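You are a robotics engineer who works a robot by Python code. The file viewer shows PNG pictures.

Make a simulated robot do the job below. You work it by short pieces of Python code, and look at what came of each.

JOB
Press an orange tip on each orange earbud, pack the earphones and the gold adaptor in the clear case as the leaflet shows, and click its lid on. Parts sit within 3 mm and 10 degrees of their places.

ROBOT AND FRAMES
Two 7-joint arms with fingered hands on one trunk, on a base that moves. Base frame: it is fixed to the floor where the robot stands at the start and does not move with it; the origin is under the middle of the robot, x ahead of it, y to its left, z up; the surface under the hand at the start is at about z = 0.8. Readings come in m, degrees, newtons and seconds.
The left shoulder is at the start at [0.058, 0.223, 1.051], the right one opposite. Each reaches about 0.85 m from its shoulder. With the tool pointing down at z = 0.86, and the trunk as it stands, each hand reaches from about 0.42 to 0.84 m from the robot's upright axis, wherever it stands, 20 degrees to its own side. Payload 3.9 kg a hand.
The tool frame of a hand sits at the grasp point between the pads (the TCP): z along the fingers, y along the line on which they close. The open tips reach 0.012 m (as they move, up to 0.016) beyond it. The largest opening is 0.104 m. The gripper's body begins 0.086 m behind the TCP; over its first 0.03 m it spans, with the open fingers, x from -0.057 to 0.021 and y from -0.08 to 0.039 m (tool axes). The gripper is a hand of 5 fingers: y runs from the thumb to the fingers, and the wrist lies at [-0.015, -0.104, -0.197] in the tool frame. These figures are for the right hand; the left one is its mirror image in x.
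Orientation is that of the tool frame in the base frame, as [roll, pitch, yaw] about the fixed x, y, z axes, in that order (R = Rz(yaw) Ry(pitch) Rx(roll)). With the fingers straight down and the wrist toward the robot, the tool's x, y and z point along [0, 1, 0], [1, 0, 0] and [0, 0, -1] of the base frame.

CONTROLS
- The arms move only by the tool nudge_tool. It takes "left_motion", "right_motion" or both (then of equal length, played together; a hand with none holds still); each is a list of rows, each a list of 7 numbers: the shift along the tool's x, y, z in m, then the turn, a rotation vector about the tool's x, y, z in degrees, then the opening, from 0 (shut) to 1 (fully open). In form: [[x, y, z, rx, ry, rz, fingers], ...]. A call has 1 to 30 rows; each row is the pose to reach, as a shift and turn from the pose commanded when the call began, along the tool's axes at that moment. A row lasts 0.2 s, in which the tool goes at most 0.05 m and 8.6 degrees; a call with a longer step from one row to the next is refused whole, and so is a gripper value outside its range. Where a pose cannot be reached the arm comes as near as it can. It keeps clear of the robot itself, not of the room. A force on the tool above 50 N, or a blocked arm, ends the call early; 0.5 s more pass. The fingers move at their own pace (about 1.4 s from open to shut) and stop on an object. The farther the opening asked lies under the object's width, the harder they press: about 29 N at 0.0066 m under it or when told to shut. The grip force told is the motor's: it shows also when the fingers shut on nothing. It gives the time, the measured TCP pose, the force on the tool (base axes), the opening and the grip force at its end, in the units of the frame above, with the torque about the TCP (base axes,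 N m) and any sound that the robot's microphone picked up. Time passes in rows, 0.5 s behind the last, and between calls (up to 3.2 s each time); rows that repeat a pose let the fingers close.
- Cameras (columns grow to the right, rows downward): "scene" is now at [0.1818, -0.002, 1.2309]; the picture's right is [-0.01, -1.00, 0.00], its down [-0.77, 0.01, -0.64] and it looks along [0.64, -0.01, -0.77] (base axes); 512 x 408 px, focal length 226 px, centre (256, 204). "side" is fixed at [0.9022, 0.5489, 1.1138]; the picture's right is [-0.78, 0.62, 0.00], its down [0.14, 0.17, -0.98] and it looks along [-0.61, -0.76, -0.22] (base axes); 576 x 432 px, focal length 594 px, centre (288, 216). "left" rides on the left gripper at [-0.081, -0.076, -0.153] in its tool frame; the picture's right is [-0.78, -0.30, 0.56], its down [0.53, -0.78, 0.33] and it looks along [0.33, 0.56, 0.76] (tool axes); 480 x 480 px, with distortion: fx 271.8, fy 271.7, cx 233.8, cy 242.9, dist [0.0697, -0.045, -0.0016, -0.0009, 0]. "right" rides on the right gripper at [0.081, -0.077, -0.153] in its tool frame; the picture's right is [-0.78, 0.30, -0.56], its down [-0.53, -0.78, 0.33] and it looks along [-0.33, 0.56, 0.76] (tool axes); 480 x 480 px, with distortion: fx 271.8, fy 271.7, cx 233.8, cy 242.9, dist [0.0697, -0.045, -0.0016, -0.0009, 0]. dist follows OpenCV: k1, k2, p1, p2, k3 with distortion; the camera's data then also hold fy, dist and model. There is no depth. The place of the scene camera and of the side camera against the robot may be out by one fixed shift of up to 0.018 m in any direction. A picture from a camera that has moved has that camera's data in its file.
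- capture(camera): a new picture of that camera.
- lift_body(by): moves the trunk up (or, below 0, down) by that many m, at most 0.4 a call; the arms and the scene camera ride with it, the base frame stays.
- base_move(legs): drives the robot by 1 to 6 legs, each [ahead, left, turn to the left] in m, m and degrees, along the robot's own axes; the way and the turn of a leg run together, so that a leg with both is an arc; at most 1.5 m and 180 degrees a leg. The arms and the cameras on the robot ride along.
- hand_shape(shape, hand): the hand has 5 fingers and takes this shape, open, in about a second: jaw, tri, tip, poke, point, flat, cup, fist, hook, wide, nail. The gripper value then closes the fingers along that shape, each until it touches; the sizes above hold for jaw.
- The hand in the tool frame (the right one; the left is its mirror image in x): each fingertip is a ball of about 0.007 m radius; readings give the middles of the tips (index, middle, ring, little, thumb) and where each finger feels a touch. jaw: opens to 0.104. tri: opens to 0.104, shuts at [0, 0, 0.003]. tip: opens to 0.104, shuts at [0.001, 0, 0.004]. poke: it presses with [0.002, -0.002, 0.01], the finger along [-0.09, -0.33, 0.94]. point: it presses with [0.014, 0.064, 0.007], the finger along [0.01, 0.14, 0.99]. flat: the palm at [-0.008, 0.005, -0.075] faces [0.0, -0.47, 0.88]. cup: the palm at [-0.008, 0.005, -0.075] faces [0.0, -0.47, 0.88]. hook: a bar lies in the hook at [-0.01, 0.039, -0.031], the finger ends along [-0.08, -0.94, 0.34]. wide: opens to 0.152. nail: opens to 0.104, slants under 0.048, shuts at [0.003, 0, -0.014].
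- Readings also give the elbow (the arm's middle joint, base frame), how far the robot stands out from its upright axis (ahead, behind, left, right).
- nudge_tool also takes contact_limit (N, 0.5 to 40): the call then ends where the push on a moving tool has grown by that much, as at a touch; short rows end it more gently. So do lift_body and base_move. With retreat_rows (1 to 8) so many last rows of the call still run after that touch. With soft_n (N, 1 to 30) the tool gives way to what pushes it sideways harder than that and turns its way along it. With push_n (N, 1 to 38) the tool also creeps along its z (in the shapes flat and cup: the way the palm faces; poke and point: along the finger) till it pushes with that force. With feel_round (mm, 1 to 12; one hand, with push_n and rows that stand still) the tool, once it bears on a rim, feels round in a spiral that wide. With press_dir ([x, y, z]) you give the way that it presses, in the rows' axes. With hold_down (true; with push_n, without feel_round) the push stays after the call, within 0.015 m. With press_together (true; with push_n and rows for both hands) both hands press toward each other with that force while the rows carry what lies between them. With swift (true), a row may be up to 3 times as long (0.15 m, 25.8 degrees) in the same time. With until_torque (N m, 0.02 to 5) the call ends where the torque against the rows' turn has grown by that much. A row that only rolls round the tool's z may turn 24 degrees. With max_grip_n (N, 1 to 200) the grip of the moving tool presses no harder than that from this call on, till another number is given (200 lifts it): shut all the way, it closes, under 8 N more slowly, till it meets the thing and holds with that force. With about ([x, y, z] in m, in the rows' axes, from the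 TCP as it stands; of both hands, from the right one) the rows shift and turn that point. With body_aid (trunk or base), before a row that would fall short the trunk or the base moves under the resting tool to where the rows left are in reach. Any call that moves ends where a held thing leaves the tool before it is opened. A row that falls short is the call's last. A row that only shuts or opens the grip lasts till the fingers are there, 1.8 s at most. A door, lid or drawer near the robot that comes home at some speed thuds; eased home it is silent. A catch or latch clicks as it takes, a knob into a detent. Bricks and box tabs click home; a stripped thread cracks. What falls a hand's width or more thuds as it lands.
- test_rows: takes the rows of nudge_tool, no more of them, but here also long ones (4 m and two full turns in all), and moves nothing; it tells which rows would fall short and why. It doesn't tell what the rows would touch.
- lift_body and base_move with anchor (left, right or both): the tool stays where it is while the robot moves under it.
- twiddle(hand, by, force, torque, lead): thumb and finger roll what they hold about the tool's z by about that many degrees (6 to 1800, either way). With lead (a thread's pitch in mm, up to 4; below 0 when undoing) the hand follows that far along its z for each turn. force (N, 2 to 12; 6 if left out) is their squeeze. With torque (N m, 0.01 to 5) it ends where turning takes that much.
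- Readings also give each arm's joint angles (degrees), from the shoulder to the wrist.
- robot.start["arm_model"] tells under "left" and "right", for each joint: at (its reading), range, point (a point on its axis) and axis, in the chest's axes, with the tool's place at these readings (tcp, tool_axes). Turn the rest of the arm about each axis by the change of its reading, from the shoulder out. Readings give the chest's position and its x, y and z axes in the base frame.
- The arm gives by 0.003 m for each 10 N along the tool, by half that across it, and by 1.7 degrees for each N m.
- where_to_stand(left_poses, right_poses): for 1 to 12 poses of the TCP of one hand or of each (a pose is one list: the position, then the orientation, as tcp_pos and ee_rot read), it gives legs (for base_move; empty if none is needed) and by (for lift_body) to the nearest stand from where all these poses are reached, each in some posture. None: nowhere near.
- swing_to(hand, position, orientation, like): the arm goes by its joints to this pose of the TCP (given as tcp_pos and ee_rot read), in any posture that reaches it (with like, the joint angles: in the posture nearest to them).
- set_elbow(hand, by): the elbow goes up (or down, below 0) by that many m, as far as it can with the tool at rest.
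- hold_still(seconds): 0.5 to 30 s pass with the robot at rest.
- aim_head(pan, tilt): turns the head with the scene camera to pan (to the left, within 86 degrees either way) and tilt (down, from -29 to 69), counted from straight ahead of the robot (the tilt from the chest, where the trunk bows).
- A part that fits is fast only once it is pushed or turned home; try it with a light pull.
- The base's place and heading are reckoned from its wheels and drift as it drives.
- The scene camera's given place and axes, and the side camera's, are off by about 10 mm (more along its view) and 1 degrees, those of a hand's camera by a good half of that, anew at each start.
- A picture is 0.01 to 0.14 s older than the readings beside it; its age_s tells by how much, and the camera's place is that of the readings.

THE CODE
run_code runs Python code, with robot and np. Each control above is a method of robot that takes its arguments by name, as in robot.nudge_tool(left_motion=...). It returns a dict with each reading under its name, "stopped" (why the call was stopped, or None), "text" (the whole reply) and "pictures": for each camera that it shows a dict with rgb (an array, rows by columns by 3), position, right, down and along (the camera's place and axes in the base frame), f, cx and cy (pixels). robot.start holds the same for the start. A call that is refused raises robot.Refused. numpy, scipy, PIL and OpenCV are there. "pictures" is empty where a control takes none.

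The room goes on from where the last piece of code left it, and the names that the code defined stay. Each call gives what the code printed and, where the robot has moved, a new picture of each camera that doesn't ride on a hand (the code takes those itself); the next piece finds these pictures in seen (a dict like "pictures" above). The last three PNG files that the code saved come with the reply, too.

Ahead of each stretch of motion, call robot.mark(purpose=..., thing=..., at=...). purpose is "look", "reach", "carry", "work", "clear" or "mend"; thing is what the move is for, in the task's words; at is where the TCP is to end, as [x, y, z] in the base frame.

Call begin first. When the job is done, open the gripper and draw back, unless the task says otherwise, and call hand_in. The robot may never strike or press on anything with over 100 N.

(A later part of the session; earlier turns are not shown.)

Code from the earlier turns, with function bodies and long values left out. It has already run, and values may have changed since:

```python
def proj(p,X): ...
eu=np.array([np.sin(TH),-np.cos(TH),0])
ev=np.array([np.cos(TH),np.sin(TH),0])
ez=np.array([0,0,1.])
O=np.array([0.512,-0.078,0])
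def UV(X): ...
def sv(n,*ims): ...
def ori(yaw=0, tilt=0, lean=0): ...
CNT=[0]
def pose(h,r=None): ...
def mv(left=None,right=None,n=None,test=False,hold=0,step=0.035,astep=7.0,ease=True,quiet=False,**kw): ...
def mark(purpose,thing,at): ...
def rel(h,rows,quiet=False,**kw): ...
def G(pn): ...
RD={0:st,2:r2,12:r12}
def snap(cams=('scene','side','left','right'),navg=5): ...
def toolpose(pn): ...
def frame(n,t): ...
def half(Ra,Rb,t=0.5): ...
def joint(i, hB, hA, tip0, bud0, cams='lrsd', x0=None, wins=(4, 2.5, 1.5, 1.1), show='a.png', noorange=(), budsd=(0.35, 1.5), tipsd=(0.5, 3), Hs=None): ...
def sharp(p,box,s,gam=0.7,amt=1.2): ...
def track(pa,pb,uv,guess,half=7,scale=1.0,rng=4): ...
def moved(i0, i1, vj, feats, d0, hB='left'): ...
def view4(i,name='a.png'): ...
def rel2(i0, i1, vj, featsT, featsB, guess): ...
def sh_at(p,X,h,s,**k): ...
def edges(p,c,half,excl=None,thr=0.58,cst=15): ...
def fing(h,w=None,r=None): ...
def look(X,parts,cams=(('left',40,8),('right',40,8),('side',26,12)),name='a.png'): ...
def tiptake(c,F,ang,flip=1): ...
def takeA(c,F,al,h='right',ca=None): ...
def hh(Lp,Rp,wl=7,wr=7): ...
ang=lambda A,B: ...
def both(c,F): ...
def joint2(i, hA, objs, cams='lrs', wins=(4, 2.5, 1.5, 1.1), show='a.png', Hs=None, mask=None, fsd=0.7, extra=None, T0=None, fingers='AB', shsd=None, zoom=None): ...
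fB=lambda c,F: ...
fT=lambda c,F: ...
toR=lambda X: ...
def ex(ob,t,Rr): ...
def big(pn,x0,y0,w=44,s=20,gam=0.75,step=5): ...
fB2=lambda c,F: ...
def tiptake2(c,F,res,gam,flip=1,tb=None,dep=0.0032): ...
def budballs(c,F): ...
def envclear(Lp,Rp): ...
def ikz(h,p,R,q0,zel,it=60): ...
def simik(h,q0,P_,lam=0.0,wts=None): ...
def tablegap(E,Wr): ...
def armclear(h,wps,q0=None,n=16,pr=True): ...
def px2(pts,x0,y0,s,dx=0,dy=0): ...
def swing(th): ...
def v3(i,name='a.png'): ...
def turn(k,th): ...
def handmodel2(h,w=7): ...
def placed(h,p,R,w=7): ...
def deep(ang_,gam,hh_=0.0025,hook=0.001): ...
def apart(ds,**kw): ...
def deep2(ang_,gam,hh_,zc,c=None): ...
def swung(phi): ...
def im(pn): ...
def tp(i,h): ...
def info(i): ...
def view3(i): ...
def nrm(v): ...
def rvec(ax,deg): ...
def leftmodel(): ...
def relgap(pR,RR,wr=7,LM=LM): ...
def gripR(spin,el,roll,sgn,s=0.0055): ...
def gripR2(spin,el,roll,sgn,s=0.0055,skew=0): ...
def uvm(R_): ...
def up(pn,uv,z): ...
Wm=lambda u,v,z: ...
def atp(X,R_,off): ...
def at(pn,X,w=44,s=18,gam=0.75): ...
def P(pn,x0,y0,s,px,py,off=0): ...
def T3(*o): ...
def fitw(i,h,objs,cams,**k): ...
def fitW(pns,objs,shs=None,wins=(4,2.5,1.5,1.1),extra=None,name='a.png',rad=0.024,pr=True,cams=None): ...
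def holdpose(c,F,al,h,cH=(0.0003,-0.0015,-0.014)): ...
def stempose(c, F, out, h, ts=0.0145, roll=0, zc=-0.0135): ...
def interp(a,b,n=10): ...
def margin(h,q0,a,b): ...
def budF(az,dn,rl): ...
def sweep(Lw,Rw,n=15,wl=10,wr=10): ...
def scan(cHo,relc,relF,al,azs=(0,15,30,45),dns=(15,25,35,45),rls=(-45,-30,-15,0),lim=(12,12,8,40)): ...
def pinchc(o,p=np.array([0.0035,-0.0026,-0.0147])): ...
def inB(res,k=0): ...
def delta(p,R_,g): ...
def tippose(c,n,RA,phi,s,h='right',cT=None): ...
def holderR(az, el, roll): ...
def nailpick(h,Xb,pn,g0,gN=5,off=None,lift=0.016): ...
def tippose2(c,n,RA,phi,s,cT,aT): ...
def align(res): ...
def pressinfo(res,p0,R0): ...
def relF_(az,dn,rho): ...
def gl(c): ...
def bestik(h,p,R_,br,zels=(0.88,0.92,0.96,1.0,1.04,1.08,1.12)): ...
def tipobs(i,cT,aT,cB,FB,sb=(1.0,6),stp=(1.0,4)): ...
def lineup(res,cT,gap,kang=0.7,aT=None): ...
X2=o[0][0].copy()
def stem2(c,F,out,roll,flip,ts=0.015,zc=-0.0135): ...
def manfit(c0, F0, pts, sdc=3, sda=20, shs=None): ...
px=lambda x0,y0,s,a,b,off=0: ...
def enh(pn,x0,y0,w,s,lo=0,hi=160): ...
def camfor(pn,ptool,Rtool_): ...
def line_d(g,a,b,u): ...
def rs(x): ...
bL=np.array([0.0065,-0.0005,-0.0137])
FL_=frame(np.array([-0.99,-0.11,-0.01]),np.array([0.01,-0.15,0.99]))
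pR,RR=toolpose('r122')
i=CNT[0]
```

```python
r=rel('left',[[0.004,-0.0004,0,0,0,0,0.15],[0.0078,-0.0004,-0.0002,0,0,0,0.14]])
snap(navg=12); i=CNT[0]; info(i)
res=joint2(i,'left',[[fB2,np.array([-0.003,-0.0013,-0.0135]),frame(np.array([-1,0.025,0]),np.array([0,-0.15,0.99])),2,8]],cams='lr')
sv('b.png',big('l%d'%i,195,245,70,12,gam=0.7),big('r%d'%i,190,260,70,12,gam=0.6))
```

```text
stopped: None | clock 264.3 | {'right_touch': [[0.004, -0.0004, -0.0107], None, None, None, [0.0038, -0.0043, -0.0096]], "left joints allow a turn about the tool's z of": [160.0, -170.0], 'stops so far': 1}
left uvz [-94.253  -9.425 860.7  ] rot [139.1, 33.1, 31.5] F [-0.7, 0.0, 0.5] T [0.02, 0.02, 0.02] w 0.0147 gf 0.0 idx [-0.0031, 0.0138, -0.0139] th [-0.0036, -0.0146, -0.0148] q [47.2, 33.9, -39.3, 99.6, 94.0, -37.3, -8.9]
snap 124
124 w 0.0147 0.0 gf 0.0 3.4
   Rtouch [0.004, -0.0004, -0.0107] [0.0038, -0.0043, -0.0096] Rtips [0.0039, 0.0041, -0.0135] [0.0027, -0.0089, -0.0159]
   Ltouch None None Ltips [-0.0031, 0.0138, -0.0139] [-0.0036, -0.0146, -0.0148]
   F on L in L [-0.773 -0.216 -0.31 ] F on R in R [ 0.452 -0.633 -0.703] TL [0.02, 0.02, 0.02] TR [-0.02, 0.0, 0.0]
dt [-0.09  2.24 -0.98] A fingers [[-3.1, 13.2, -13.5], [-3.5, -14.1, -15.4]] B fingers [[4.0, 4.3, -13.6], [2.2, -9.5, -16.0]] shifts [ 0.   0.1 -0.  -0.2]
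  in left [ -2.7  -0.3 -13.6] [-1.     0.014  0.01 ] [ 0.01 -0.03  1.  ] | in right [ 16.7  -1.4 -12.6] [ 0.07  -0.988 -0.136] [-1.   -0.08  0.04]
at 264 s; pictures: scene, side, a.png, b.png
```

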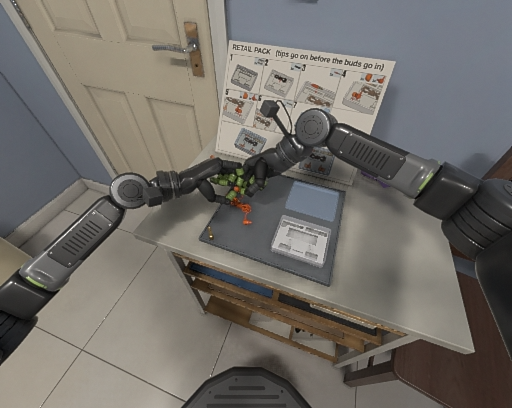

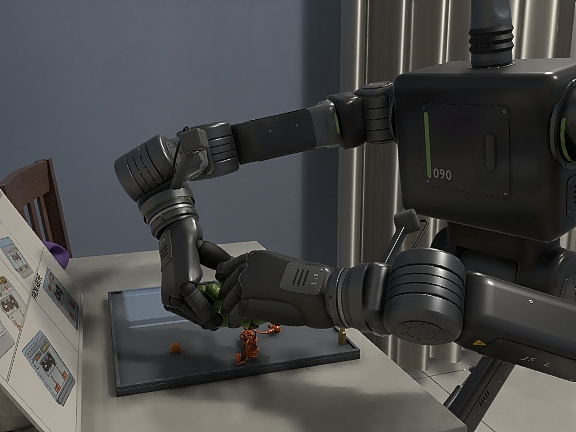

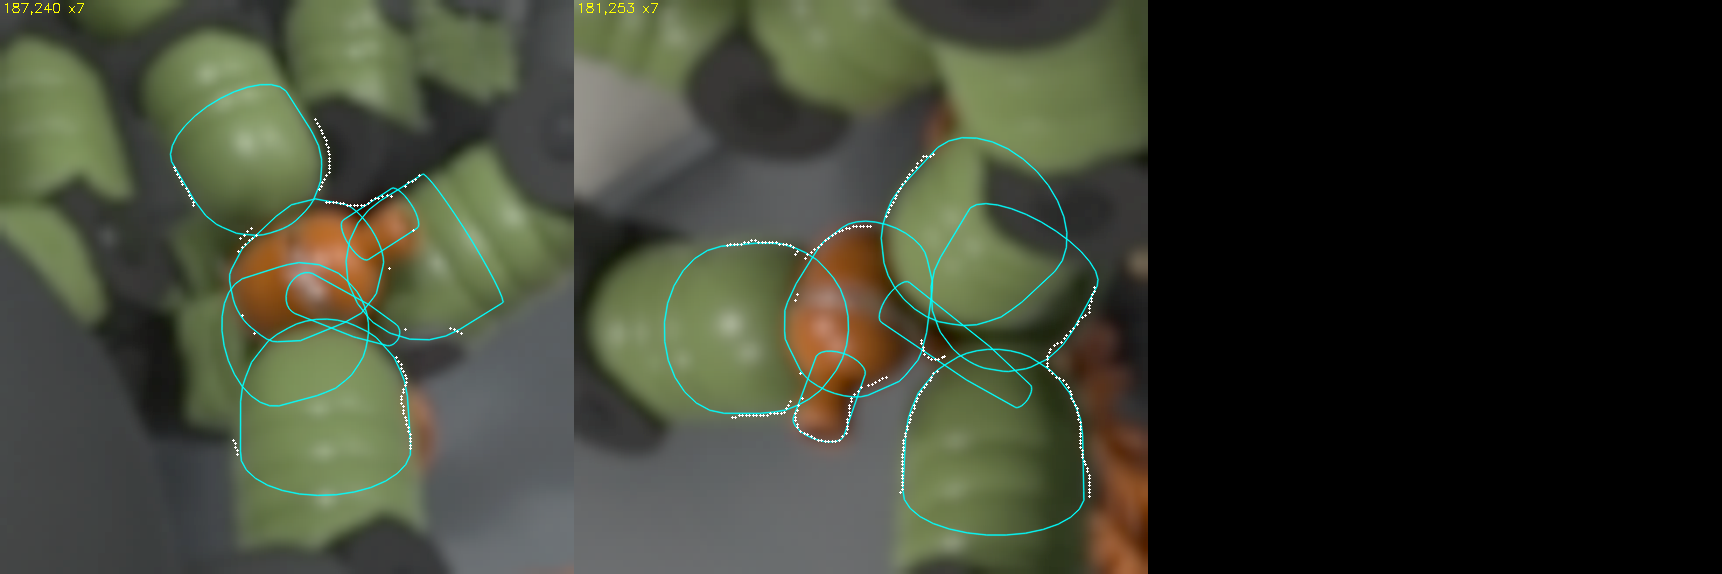

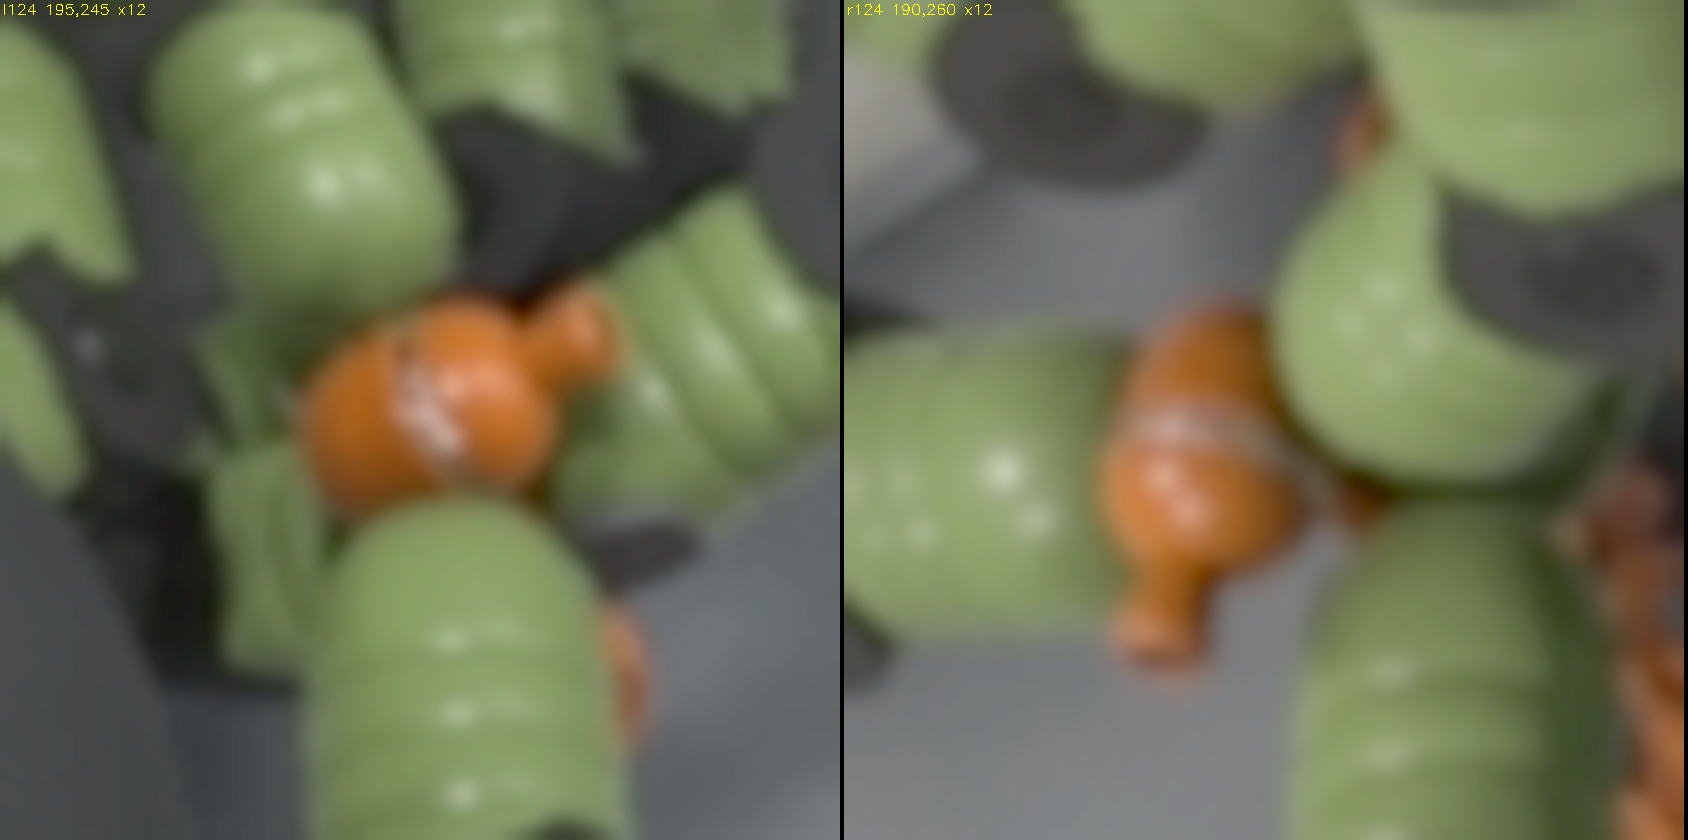

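```python
r=rel('left',[[0.0007,0.0006,0,0,0,0,0.11],[0.0007,0.0006,0,0,0,0,0]],max_grip_n=8)
r=rel('left',[[0]*7]*2,max_grip_n=8)
snap(navg=12); i=CNT[0]; info(i)
res=joint2(i,'left',[[fB2,np.array([-0.0034,-0.0013,-0.0135]),frame(np.array([-1,0.025,0]),np.array([0,-0.08,0.99])),1.5,6]],cams='lr')
sv('b.png',big('l%d'%i,195,245,70,12,gam=0.7),big('r%d'%i,190,260,70,12,gam=0.6))
```

```text
stopped: None | clock 265.6 | {'left_touch': [[-0.0035, 0.0053, -0.0158], None, None, None, [-0.0033, -0.006, -0.0141]], 'right_touch': [[0.0051, -0.0011, -0.0112], None, None, None, [0.0042, -0.005, -0.0098]], "left joints allow a turn about the tool's z of": [160.0, -170.0], 'stops so far': 1}
left uvz [-94.455  -8.325 858.2  ] rot [139.1, 33.1, 31.4] F [-1.2, 1.1, -0.1] T [0.01, 0.0, 0.01] w 0.009 gf 8.7 idx [-0.0035, 0.0098, -0.0149] th [-0.0035, -0.0117, -0.016] q [47.3, 33.8, -39.3, 99.4, 94.0, -37.3, -9.0]
stopped: None | clock 266.4 | {'left_mean force': [-0.82, 0.21, 0.03], 'left_touch': [[-0.0038, 0.0044, -0.015], None, None, None, [-0.0032, -0.0062, -0.0137]], 'right_mean force': [0.86, -0.51, 0.55], 'right_touch': [[0.0049, -0.0005, -0.0109], None, None, None, [0.0035, -0.0042, -0.0104]], "left joints allow a turn about the tool's z of": [160.0, -170.0], 'stops so far': 1}
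left uvz [-94.42   -8.418 858.3  ] rot [139.1, 33.1, 31.4] F [-1.8, 0.9, -0.2] T [-0.01, 0.02, 0.01] w 0.0079 gf 8.4 idx [-0.0036, 0.0101, -0.0136] th [-0.0035, -0.0117, -0.016] q [47.3, 33.8, -39.3, 99.4, 94.0, -37.3, -9.0]
snap 125
125 w 0.0079 0.0 gf 8.4 3.1
   Rtouch [0.0049, -0.0005, -0.0109] [0.0035, -0.0042, -0.0104] Rtips [0.0039, 0.0041, -0.0135] [0.002, -0.0078, -0.0157]
   Ltouch [-0.0038, 0.0044, -0.015] [-0.0032, -0.0062, -0.0137] Ltips [-0.0036, 0.0101, -0.0136] [-0.0035, -0.0117, -0.016]
   pinch->bud in L [ 0.834 -1.439 13.492] 13.6
   F on L in L [-0.785 -1.781 -0.55 ] F on R in R [-0.582  0.403 -2.059] TL [-0.01, 0.02, 0.01] TR [0.02, 0.0, -0.03]
dt [-1.5   1.68  0.03] A fingers [[-4.2, 10.0, -13.7], [-3.8, -11.5, -15.7]] B fingers [[3.8, 4.1, -13.5], [2.2, -8.4, -15.4]] shifts [-0.2  0.2  0.1 -0.1]
  in left [ -3.   -0.2 -13.3] [-1.     0.01  -0.007] [-0.01 -0.12  0.99] | in right [ 16.6  -1.5 -13.4] [ 0.088 -0.987 -0.135] [-0.99 -0.1   0.12]
at 266 s; pictures: scene, side, a.png, b.png
```

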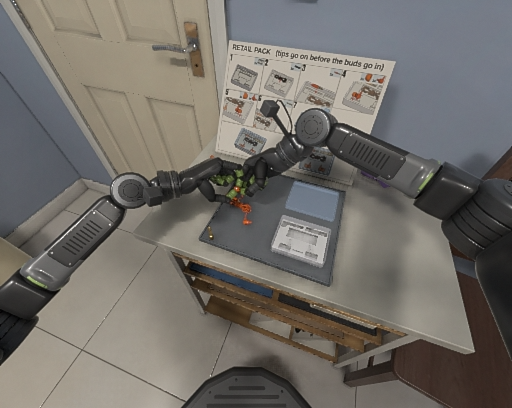

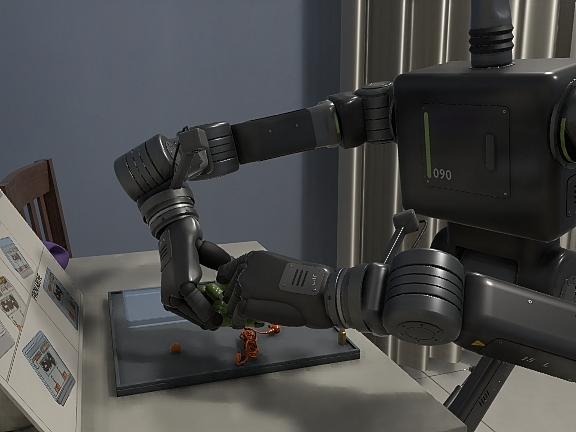

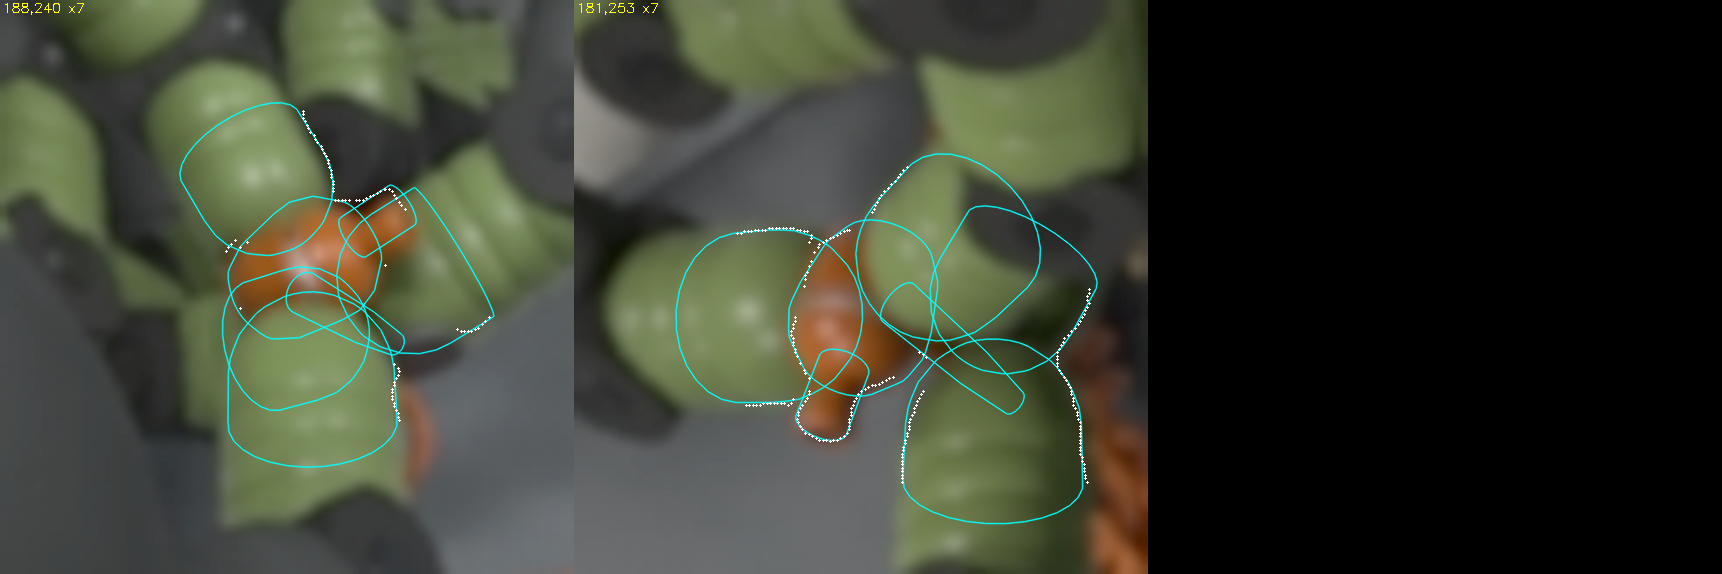

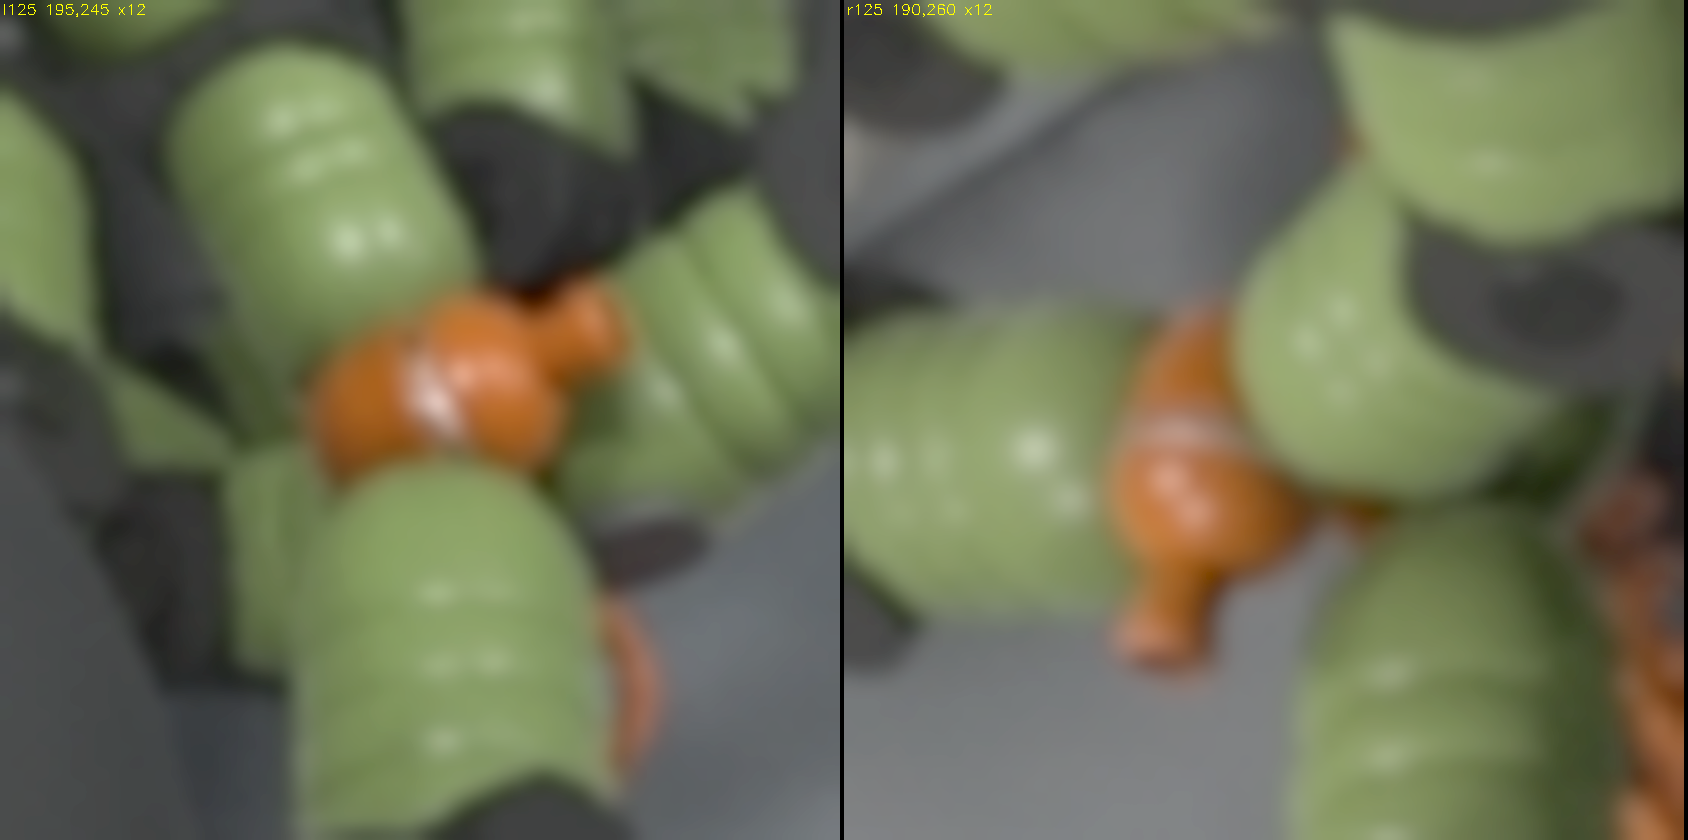

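```python
r=rel('right',[[0,0,0,0,0,0,0.06],[0,0,0,0,0,0,0.13]],max_grip_n=6)
cInL=np.array([-0.0032,-0.0008,-0.0135]); FInL=frame(np.array([-1,0.01,0]),np.array([0,-0.12,0.99]))
pR,RR=pose('right'); pL,RL=pose('left')
cP0=Wm(-103,-12,868); RHp=holderR(-8,48,0); pHp=cP0-RHp@cInL
Rd=ori(65); ph=X2-Rd@np.array([0.0027,-0.0012,-0.0068])+0.024*ez
Rw0=[(pR+RR@np.array([-0.003,0,-0.014]),RR,0.13),(pR+RR@np.array([-0.009,0,-0.034]),RR,0.13)]
sweep(None,Rw0,6,8,13)
mark('clear','left earbud',Rw0[-1][0])
r=mv(None,Rw0,n=4)
pR,RR=pose('right')
Rw=[(Wm(-50,50,862),half(RR,Rd,0.55),0.14),(ph+0.012*ez,half(RR,Rd,0.95),0.15),(ph,Rd,0.15)]
Lw=[(pHp,RHp,0)]
a=armclear('right',Rw); b=armclear('left',Lw); sweep(Lw,Rw,15,8,14)
snap(); sv('b.png',big('l%d'%CNT[0],195,245,70,12,gam=0.7))
```

```text
stopped: None | clock 268.1 | {'left_mean force': [-0.25, 0.36, 0.15], 'left_touch': [[-0.0026, 0.0053, -0.0158], None, None, None, [-0.0028, -0.0058, -0.0141]], 'right_mean force': [0.08, -0.2, 0.09], "right joints allow a turn about the tool's z of": [100.0, -80.0], 'stops so far': 1}
right uvz [-95.356 -17.538 848.4  ] rot [-145.4, -42.0, 94.2] F [0.4, -0.7, -0.1] T [0.02, 0.02, 0.01] w 0.0129 gf 0.1 idx [0.0035, 0.0143, -0.0138] th [0.0022, -0.015, -0.0134] q [87.0, 27.1, -78.4, 77.6, 107.9, -62.7, 39.0]
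hands [5, 5, 6, 7, 10, 12] Linail-Rindex
env [17, 19, 22, np.float64(18.077004263443136), np.float64(13.142417158685305), np.float64(9.46772463386561)]
stopped: None | clock 269.3 | {'left_touch': [[-0.0029, 0.0052, -0.015], None, None, None, [-0.0038, -0.0061, -0.0139]], "right joints allow a turn about the tool's z of": [90.0, -80.0], 'stops so far': 1}
right uvz [-80.048  10.695 863.9  ] rot [-145.3, -42.0, 94.2] F [-0.1, -0.3, 0.3] T [0.02, -0.01, 0.0] w 0.013 gf 0.1 idx [0.0035, 0.0143, -0.0138] th [0.0022, -0.015, -0.0134] q [88.1, 27.3, -76.3, 72.1, 110.2, -67.1, 34.3]
right forearm-table min 138 (row 0) end 161 | margin min 47 end 51 | elbow z end 1.023 [ 94.  28. -86.  85.  76. -54.  15.]
left forearm-table min 53 (row 0) end 92 | margin min 45 end 51 | elbow z end 0.894 [ 63.  33. -49.  92.  89. -58.  27.]
hands [14, 17, 21, 25, 29, 33, 36, 39, 38, 37, 36, 36, 35, 33, 28] Lindex-Rinail
env [np.float64(10.586478406994726), np.float64(12.77798945874839), np.float64(15.68050433581028), np.float64(19.337559213689737), np.float64(23.745549632319396), np.float64(24.63116005372848), np.float64(22.38545565115471), np.float64(20.684194946732156), np.float64(20.91932457885795), np.float64(21.825979471027964), np.float64(23.10639338138812), np.float64(24.64041973208436), np.float64(26.294061996441272), np.float64(28.180793166651814), 24]
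snap 126
at 269 s; pictures: scene, side, b.png
```

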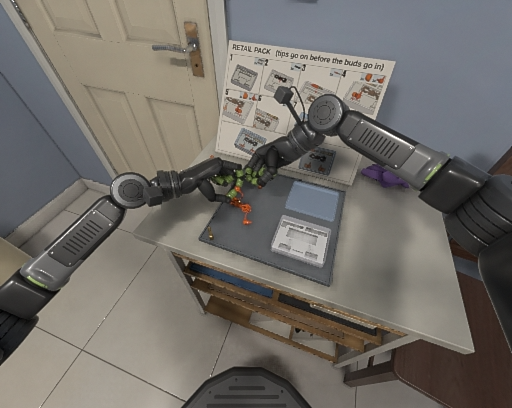

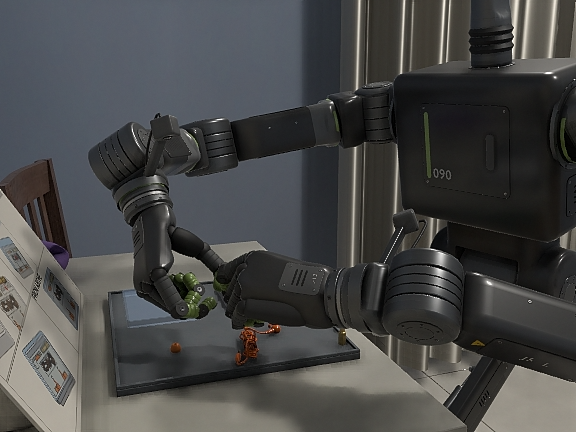

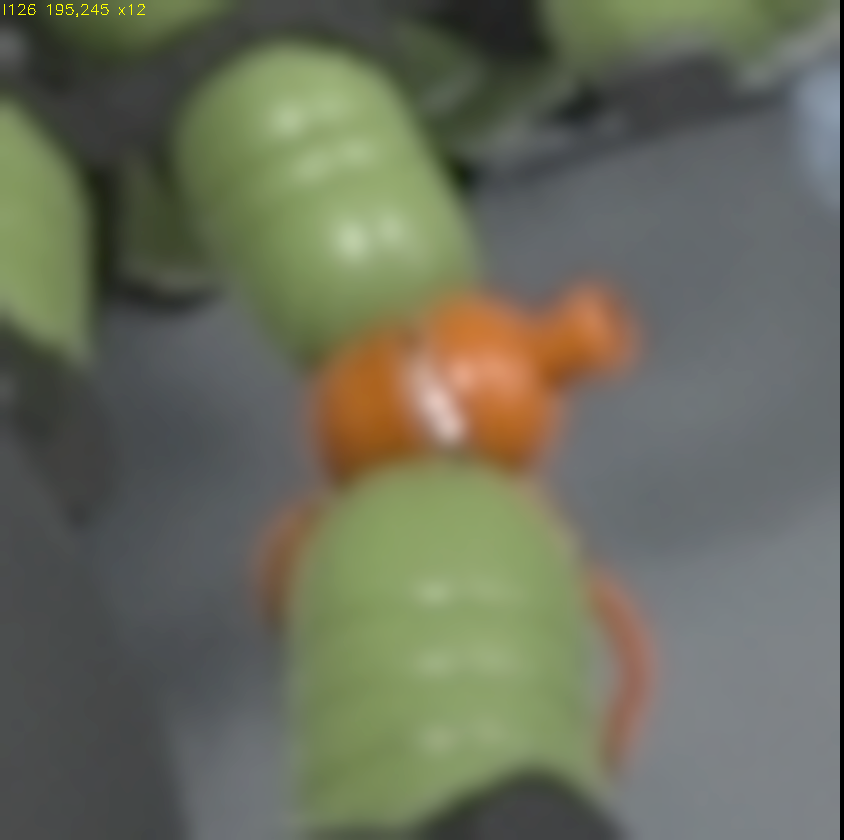

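```python
mark('reach','second orange tip',ph)
r=mv(Lw,Rw,n=12)
snap(navg=8); i=CNT[0]
o=fitW(['r%d'%i],[(fT,X2,frame(ez,eu),1.5,1)],shs=[0.1],extra=lambda o:[(o[0][0][2]-0.8086)*1000/0.2])
X2=o[0][0].copy()
sv('b.png',big('l%d'%i,195,245,70,12,gam=0.7))
```

```text
stopped: None | clock 272.2 | {'left_touch': [[-0.0033, 0.0048, -0.0151], None, None, None, [-0.0041, -0.0057, -0.0142]], "left joints allow a turn about the tool's z of": [100.0, -150.0], "right joints allow a turn about the tool's z of": [150.0, -80.0], 'stops so far': 1}
left uvz [-94.654 -12.89  858.1  ] rot [179.5, 47.9, 61.1] F [-0.2, 0.8, -0.4] T [0.01, 0.0, 0.0] w 0.0069 gf 8.1 idx [-0.0036, 0.0101, -0.0136] th [-0.0042, -0.0124, -0.0154] q [63.4, 33.7, -49.3, 93.3, 89.3, -57.2, 28.0]
right uvz [-71.409  70.724 827.7  ] rot [179.9, -0.2, 134.5] F [0.7, 0.1, -0.5] T [0.02, 0.03, -0.01] w 0.0147 gf 0.0 idx [0.0027, 0.0144, -0.0131] th [0.002, -0.0155, -0.0147] q [93.7, 28.6, -86.2, 85.3, 76.0, -54.4, 15.0]
snap 127
  fit [-73.3  67.1 808.6] [[-0.0, 0.0, 1.0], [1.0, 0.0, 0.0]]
  shifts [-0.  0.]
at 272 s; pictures: scene, side, a.png, b.png
```

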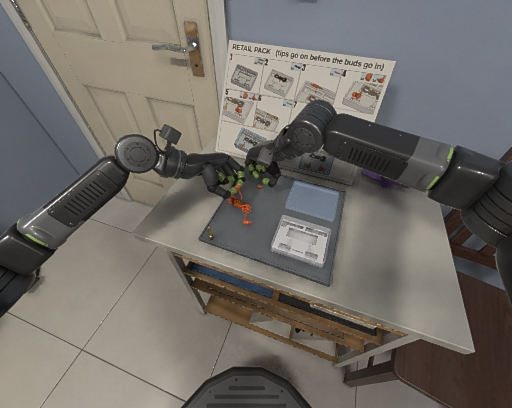

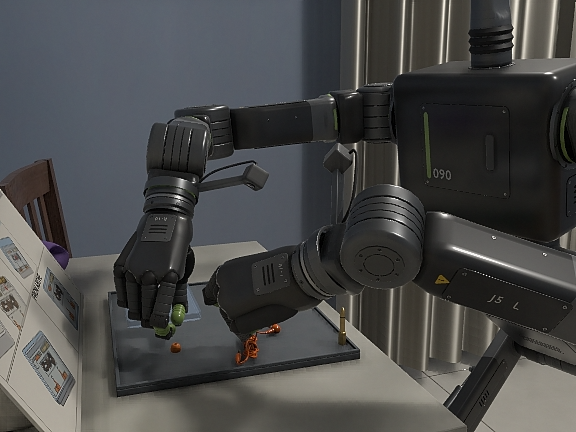

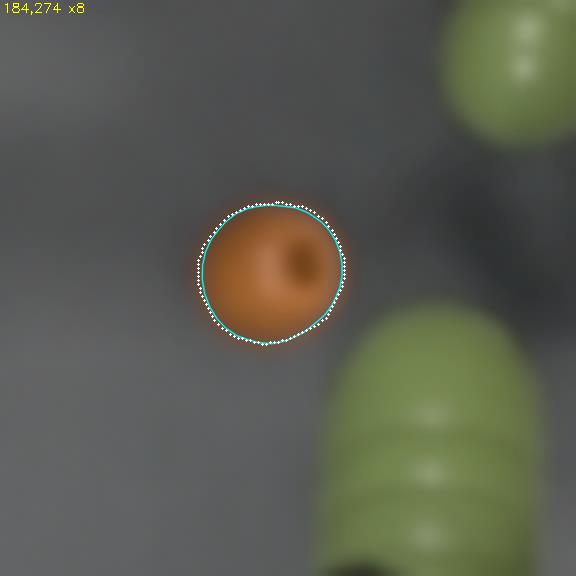

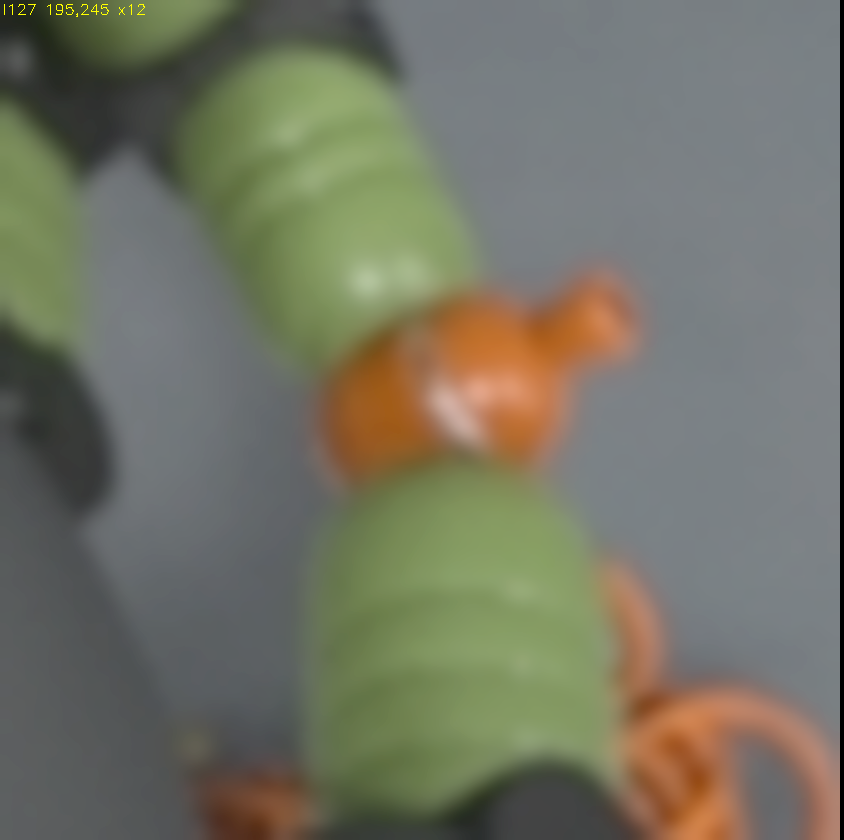

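```python
mark('reach','second orange tip',[X2[0],X2[1],0.8012])
r=nailpick('right',X2,'r127',0.14)
snap(); i=CNT[0]
o2=fitW(['r%d'%i],[(fT,X2,frame(ez,eu),1.0,1)],shs=[0.1],extra=lambda o:[(o[0][0][2]-X2[2])*1000/0.2])
pc,Rc=toolpose('r%d'%i); print('tip in R',Rc.T@(o2[0][0]-pc)*1000)
```

```text
d [-1.104  1.397 26.788]
stopped: stopped in row 5 (right hand): the force on the tool changed by as much as was asked; the commanded pose now lies on the row's line, as far along as the tool got | clock 274.3 | {'left_touch': [[-0.0041, 0.0046, -0.0147], None, None, None, [-0.0019, -0.0056, -0.014]], 'right_touch': [[0.0067, 0.0114, -0.0066], None, None, None, None], "right joints allow a turn about the tool's z of": [140.0, -80.0], 'stops so far': 1, 'stopped in row 5 (right hand)': "the force on the tool changed by as much as was asked; the commanded pose now lies on the row's line, as far along as the tool got"}
right uvz [-74.609  72.402 802.   ] rot [179.9, -0.3, 134.5] F [0.0, 0.4, 1.6] T [-0.01, -0.03, 0.01] w 0.0149 gf 0.0 idx [0.003, 0.0154, -0.0143] th [0.0032, -0.016, -0.0156] q [92.1, 28.1, -88.1, 84.1, 74.8, -51.4, 15.0]
snap 128
  fit [-72.7  65.2 808.6] [[-0.0, -0.0, 1.0], [1.0, -0.0, 0.0]]
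  shifts [0. 0.]
tip in R [ 3.666 -2.814 -7.91 ]
at 274 s; pictures: scene, side, a.png
```

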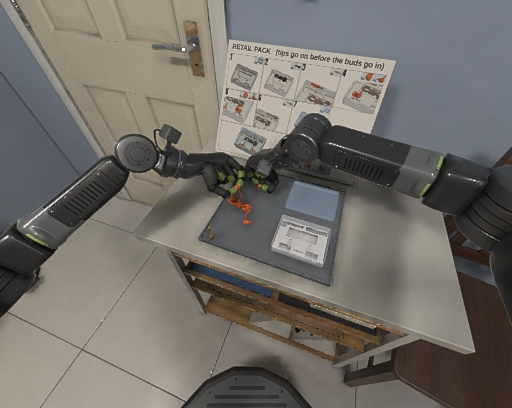

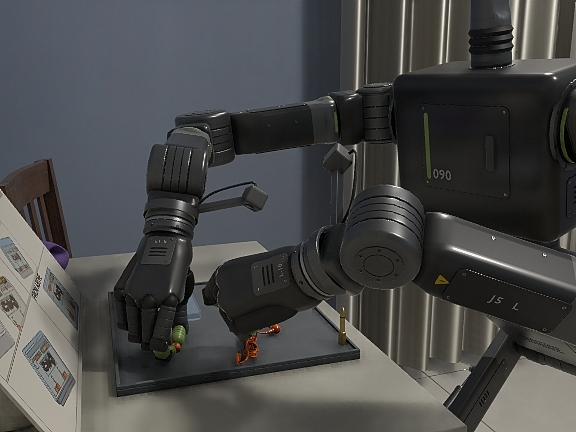

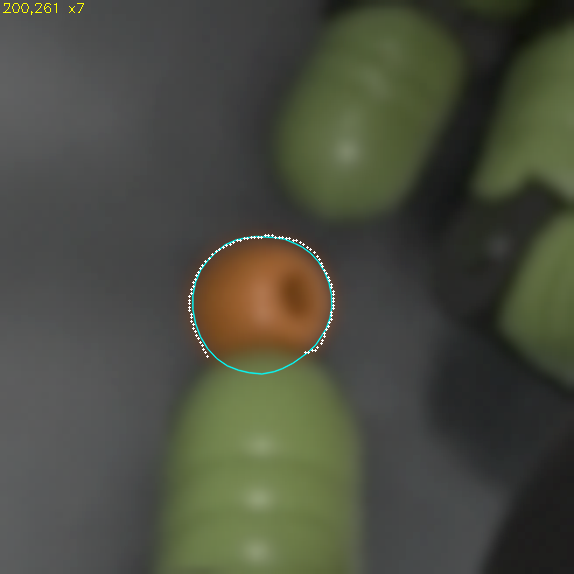

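```python
r=rel('right',[[0]*7]*3,max_grip_n=6,push_n=3)
mark('carry','second orange tip',Wm(-74,72,821))
r=rel('right',[[0,0,-0.004,0,0,0,0],[0,0,-0.012,0,0,0,0],[0,0,-0.020,0,0,0,0]])
snap(); i=CNT[0]
pc,Rc=toolpose('r%d'%i); pL,RL=toolpose('l%d'%i)
c0=pc+Rc@np.array([0.0035,-0.0015,-0.0065])
o=fitW(['r%d'%i,'d%d'%i],[(fT,c0,frame(ez,eu),1.0,6)],shs=[0.1,2])
print('tip in R',Rc.T@(o[0][0]-pc)*1000,Rc.T@o[0][1][:,0])
ob=fitW(['l%d'%i,'r%d'%i],[(fB2,pL+RL@cInL,RL@FInL,0.8,8)],shs=[0.1,4],name='b.png')
print('bud in L',RL.T@(ob[0][0]-pL)*1000,(RL.T@ob[0][1]).T.round(2))
```

```text
stopped: None | clock 276.2 | {'left_mean force': [0.09, -0.2, -0.1], 'left_touch': [[-0.0037, 0.0054, -0.0141], None, None, None, [-0.0025, -0.006, -0.0136]], 'right_mean force': [1.78, -0.68, 3.31], 'right_touch': [[0.0049, 0.0069, -0.0089], None, None, None, [0.0048, -0.0076, -0.0109]], "right joints allow a turn about the tool's z of": [110.0, -80.0], 'stops so far': 1}
right uvz [-71.519  72.714 800.5  ] rot [-179.9, 0.0, 134.3] F [2.1, -0.6, 2.8] T [0.03, -0.01, -0.02] w 0.0064 gf 5.6 idx [0.0037, 0.0094, -0.0138] th [0.0018, -0.0121, -0.0143] q [92.1, 28.0, -88.2, 84.2, 74.3, -51.6, 15.3]
stopped: None | clock 277.3 | {'left_touch': [[-0.0044, 0.005, -0.0145], None, None, None, [-0.0032, -0.0061, -0.0133]], 'right_touch': [[0.0038, 0.0039, -0.0096], None, None, None, [0.0034, -0.0075, -0.0102]], "right joints allow a turn about the tool's z of": [140.0, -80.0], 'stops so far': 1}
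right uvz [-72.698  71.306 819.8  ] rot [-179.8, 0.0, 134.3] F [0.7, -0.5, 0.2] T [-0.02, 0.02, -0.01] w 0.0064 gf 5.9 idx [0.0037, 0.0094, -0.0138] th [0.0026, -0.0118, -0.0151] q [93.6, 28.3, -87.1, 85.0, 75.5, -53.6, 15.3]
snap 129
  fit [-72.   65.5 826.2] [[0.01, -0.04, 1.0], [1.0, 0.0, -0.01]]
  shifts [ 0.   0.  -1.8  0.6]
tip in R [ 4.815 -1.796 -6.426] [ 0.027 -0.024 -0.999]
  fit [-102.   -14.2  871. ] [[0.53, -0.19, 0.83], [0.61, -0.6, -0.52]]
  shifts [-0.  -0.  -6.4 -2.5]
bud in L [ -3.698  -1.034 -12.827] [[-0.98 -0.11 -0.15]
 [-0.07 -0.51  0.86]
 [-0.17  0.85  0.5 ]]
at 277 s; pictures: scene, side, a.png, b.png
```

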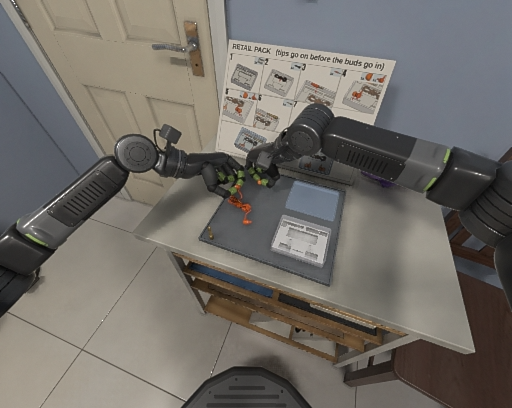

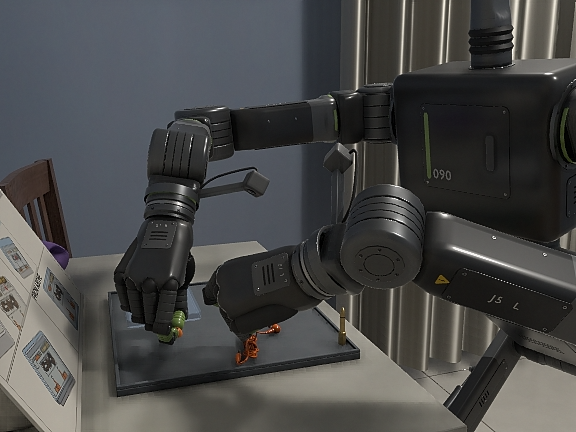

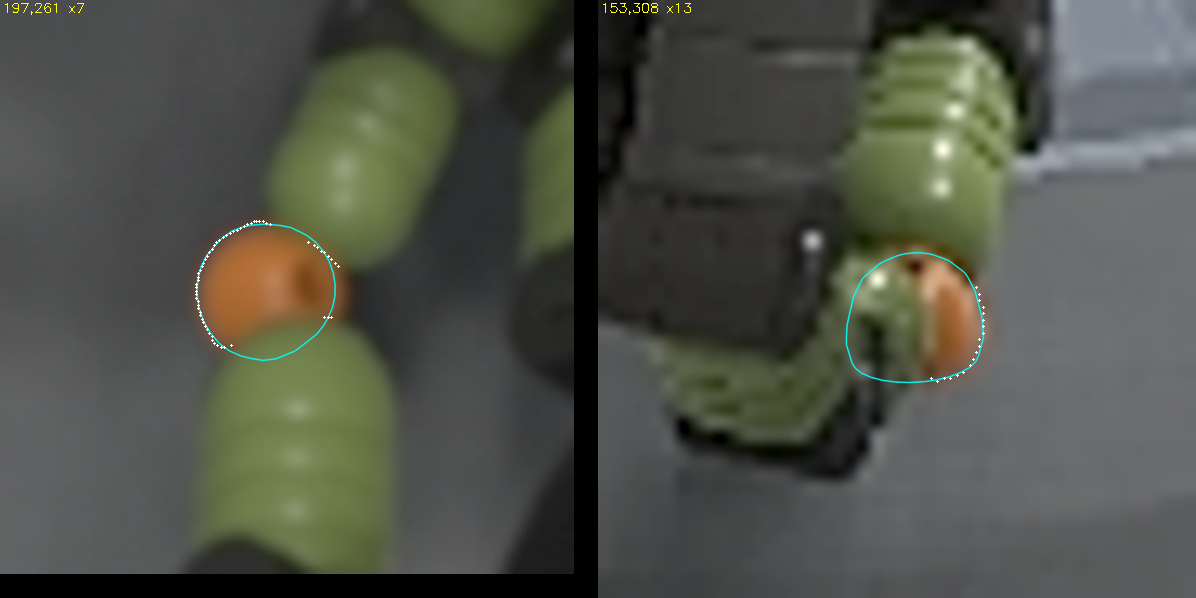

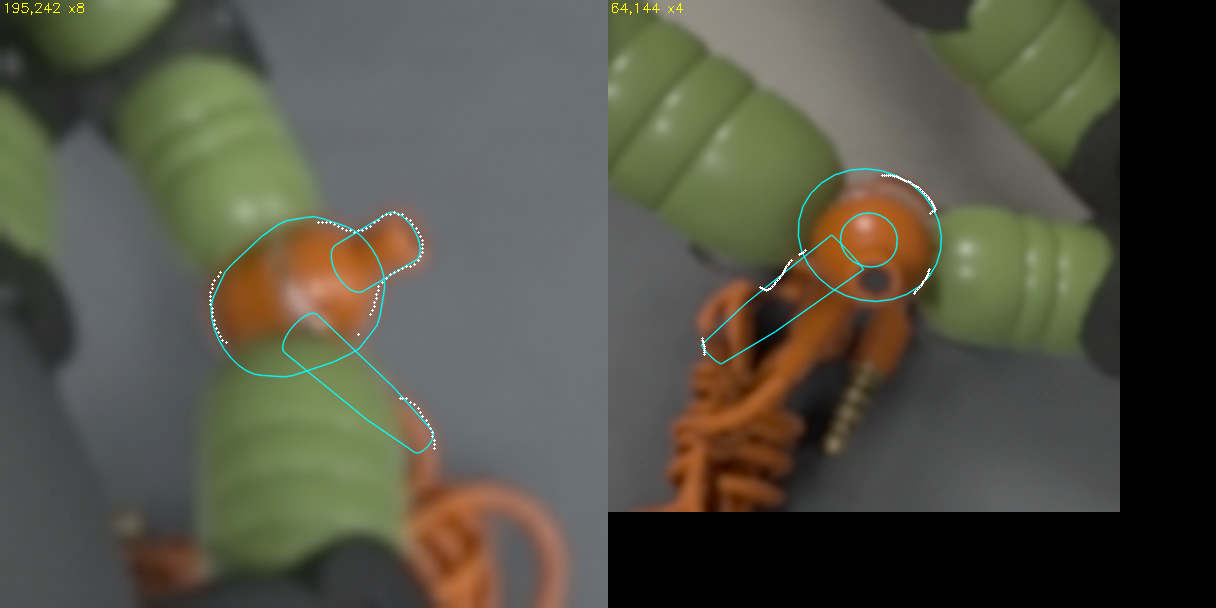

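```python
Fg=frame(nrm(np.array([-0.96,0.13,0.2])),np.array([0.19,-0.12,0.97]))
ubody=proj(G('l129'),pL+RL@np.array([-0.0036,-0.0008,-0.0135]))[0]
pts=[('l129',ubody,(0,0),0.6),('l129',px(195,242,8,405,237),(13.2,0),0.5),
     ('r129',px(64,144,4,874,280,608),(14.2,0),0.4),('r129',px(64,144,4,876,238,608),(3.5,0),0.8),('r129',px(64,144,4,790,368,608),(0,17),2.5)]
cb,Fb=manfit(pL+RL@cInL,RL@Fg,pts,sdc=0.8,shs={'l129':0.2,'r129':6})
print(RL.T@(cb-pL)*1000,(RL.T@Fb).T.round(2),uvm(Fb))
```

```text
res [-0.2  0.1  0.  -0.1  0.  -0.  -0.2  0.2  0.2 -0.4] shifts {'l129': [0.0, 0.0], 'r129': [5.8, 1.7]}
[ -3.412  -0.67  -13.344] [[-0.99 -0.02  0.12]
 [ 0.12 -0.15  0.98]
 [ 0.    0.99  0.15]] [[ 0.75 -0.12  0.65]
 [ 0.62 -0.23 -0.75]
 [ 0.25  0.96 -0.1 ]]
at 277 s; pictures: none, as the robot has not moved
```

```python
cInL=RL.T@(cb-pL); FInL=RL.T@Fb
cTip=np.array([0.0042,-0.0013,-0.0064]); aTip=nrm(np.array([0.01,-0.02,-1]))
pn_,Rn_=pose('right')
for el in (48,54,58):
    RH2=holderR(-8,el,0); pH2=cP0-RH2@cInL; nP=RH2@FInL[:,0]
    pT,RT=tippose2(cP0,nP,RH2,180,0.027,cTip,aTip)
    Rw=[(Wm(-45,55,865),half(Rn_,RT,0.35),0),(pT+0.022*nP+0.004*ev,half(Rn_,RT,0.9),0),(pT,RT,0)]
    Lw=[(pH2,RH2,0)]
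    print(el,UV(nP+O).round(2)); armclear('right',Rw+[(pT-0.02*nP,RT,0)]); armclear('left',Lw); sweep(Lw,Rw,12,7,7)
    print(hh((pH2,RH2),(pT-0.0195*nP,RT),7,7))
```

```text
48 [ 0.74 -0.12  0.66]
right forearm-table min 74 (row 15) end 74 | margin min 32 end 38 | elbow z end 0.945 [ 74.  43. -80. 105.  65.  -2.   5.]
left forearm-table min 93 (row 15) end 93 | margin min 51 end 51 | elbow z end 0.895 [ 64.  33. -49.  92.  90. -58.  27.]
hands [26, 25, 24, 27, 29, 27, 28, 32, 38, 41, 33, 21] Lindex-Rinail
env [25, 32, 37, 37, 37, 36, 36, 36, 36, 36, 35, 35]
[(np.float64(4.2), 'Lindex-Rinail'), (np.float64(4.3), 'Linail-Rtnail'), (np.float64(5.4), 'Lindex-Rtnail')]
54 [ 0.67 -0.11  0.73]
right forearm-table min 92 (row 15) end 92 | margin min 33 end 37 | elbow z end 0.954 [ 76.  42. -79. 106.  66. -11.   5.]
left forearm-table min 80 (row 15) end 80 | margin min 51 end 53 | elbow z end 0.884 [ 61.  33. -47.  90.  95. -56.  25.]
hands [26, 25, 24, 27, 28, 26, 27, 31, 37, 41, 33, 21] Lindex-Rinail
env [25, 33, 36, 35, 34, 33, 33, 32, 31, 31, 30, 30]
[(np.float64(4.2), 'Lindex-Rinail'), (np.float64(4.3), 'Linail-Rtnail'), (np.float64(5.4), 'Lindex-Rtnail')]
58 [ 0.62 -0.11  0.78]
right forearm-table min 100 (row 15) end 100 | margin min 33 end 38 | elbow z end 0.962 [ 78.  42. -79. 106.  68. -16.   6.]
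left forearm-table min 71 (row 15) end 71 | margin min 51 end 55 | elbow z end 0.877 [ 59.  32. -46.  89.  98. -56.  23.]
hands [26, 25, 24, 26, 27, 25, 26, 31, 37, 41, 33, 21] Lindex-Rinail
env [25, 33, 35, 34, 33, 32, 30, 29, 28, 27, 26, 26]
[(np.float64(4.2), 'Lindex-Rinail'), (np.float64(4.3), 'Linail-Rtnail'), (np.float64(5.4), 'Lindex-Rtnail')]
at 277 s; pictures: none, as the robot has not moved
```

```python
for az in (-8,-16):
    RH2=holderR(az,61,0); pH2=cP0-RH2@cInL; nP=RH2@FInL[:,0]
    pT,RT=tippose2(cP0,nP,RH2,180,0.027,cTip,aTip)
    Rw=[(Wm(-45,55,865),half(Rn_,RT,0.35),0),(pT+0.022*nP+0.004*ev,half(Rn_,RT,0.9),0),(pT,RT,0)]
    Lw=[(pH2,RH2,0)]
    print(az,UV(nP+O).round(2)); a=armclear('right',Rw+[(pT-0.02*nP,RT,0)]); b=armclear('left',Lw); sweep(Lw,Rw,12,7,7)
```

```text
-8 [ 0.58 -0.1   0.81]
right forearm-table min 106 (row 15) end 106 | margin min 34 end 38 | elbow z end 0.969 [ 80.  41. -79. 106.  69. -20.   7.]
left forearm-table min 64 (row 15) end 64 | margin min 51 end 54 | elbow z end 0.871 [ 58.  32. -44.  88. 100. -56.  21.]
hands [26, 25, 23, 26, 27, 24, 25, 30, 37, 41, 32, 21] Lindex-Rinail
env [25, 33, 34, 33, 32, 30, 29, 27, 26, 25, 24, 23]
-16 [ 0.56 -0.18  0.81]
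right forearm-table min 90 (row 15) end 90 | margin min 29 end 33 | elbow z end 0.953 [ 76.  40. -76. 111.  41. -27.  33.]
left forearm-table min 62 (row 15) end 62 | margin min 50 end 50 | elbow z end 0.877 [ 61.  28. -44.  80. 106. -64.  12.]
hands [26, 25, 24, 26, 25, 22, 23, 29, 36, 41, 31, 21] Lindex-Rinail
env [25, 33, 34, 33, 32, 30, 29, 27, 26, 25, 24, 23]
at 277 s; pictures: none, as the robot has not moved
```

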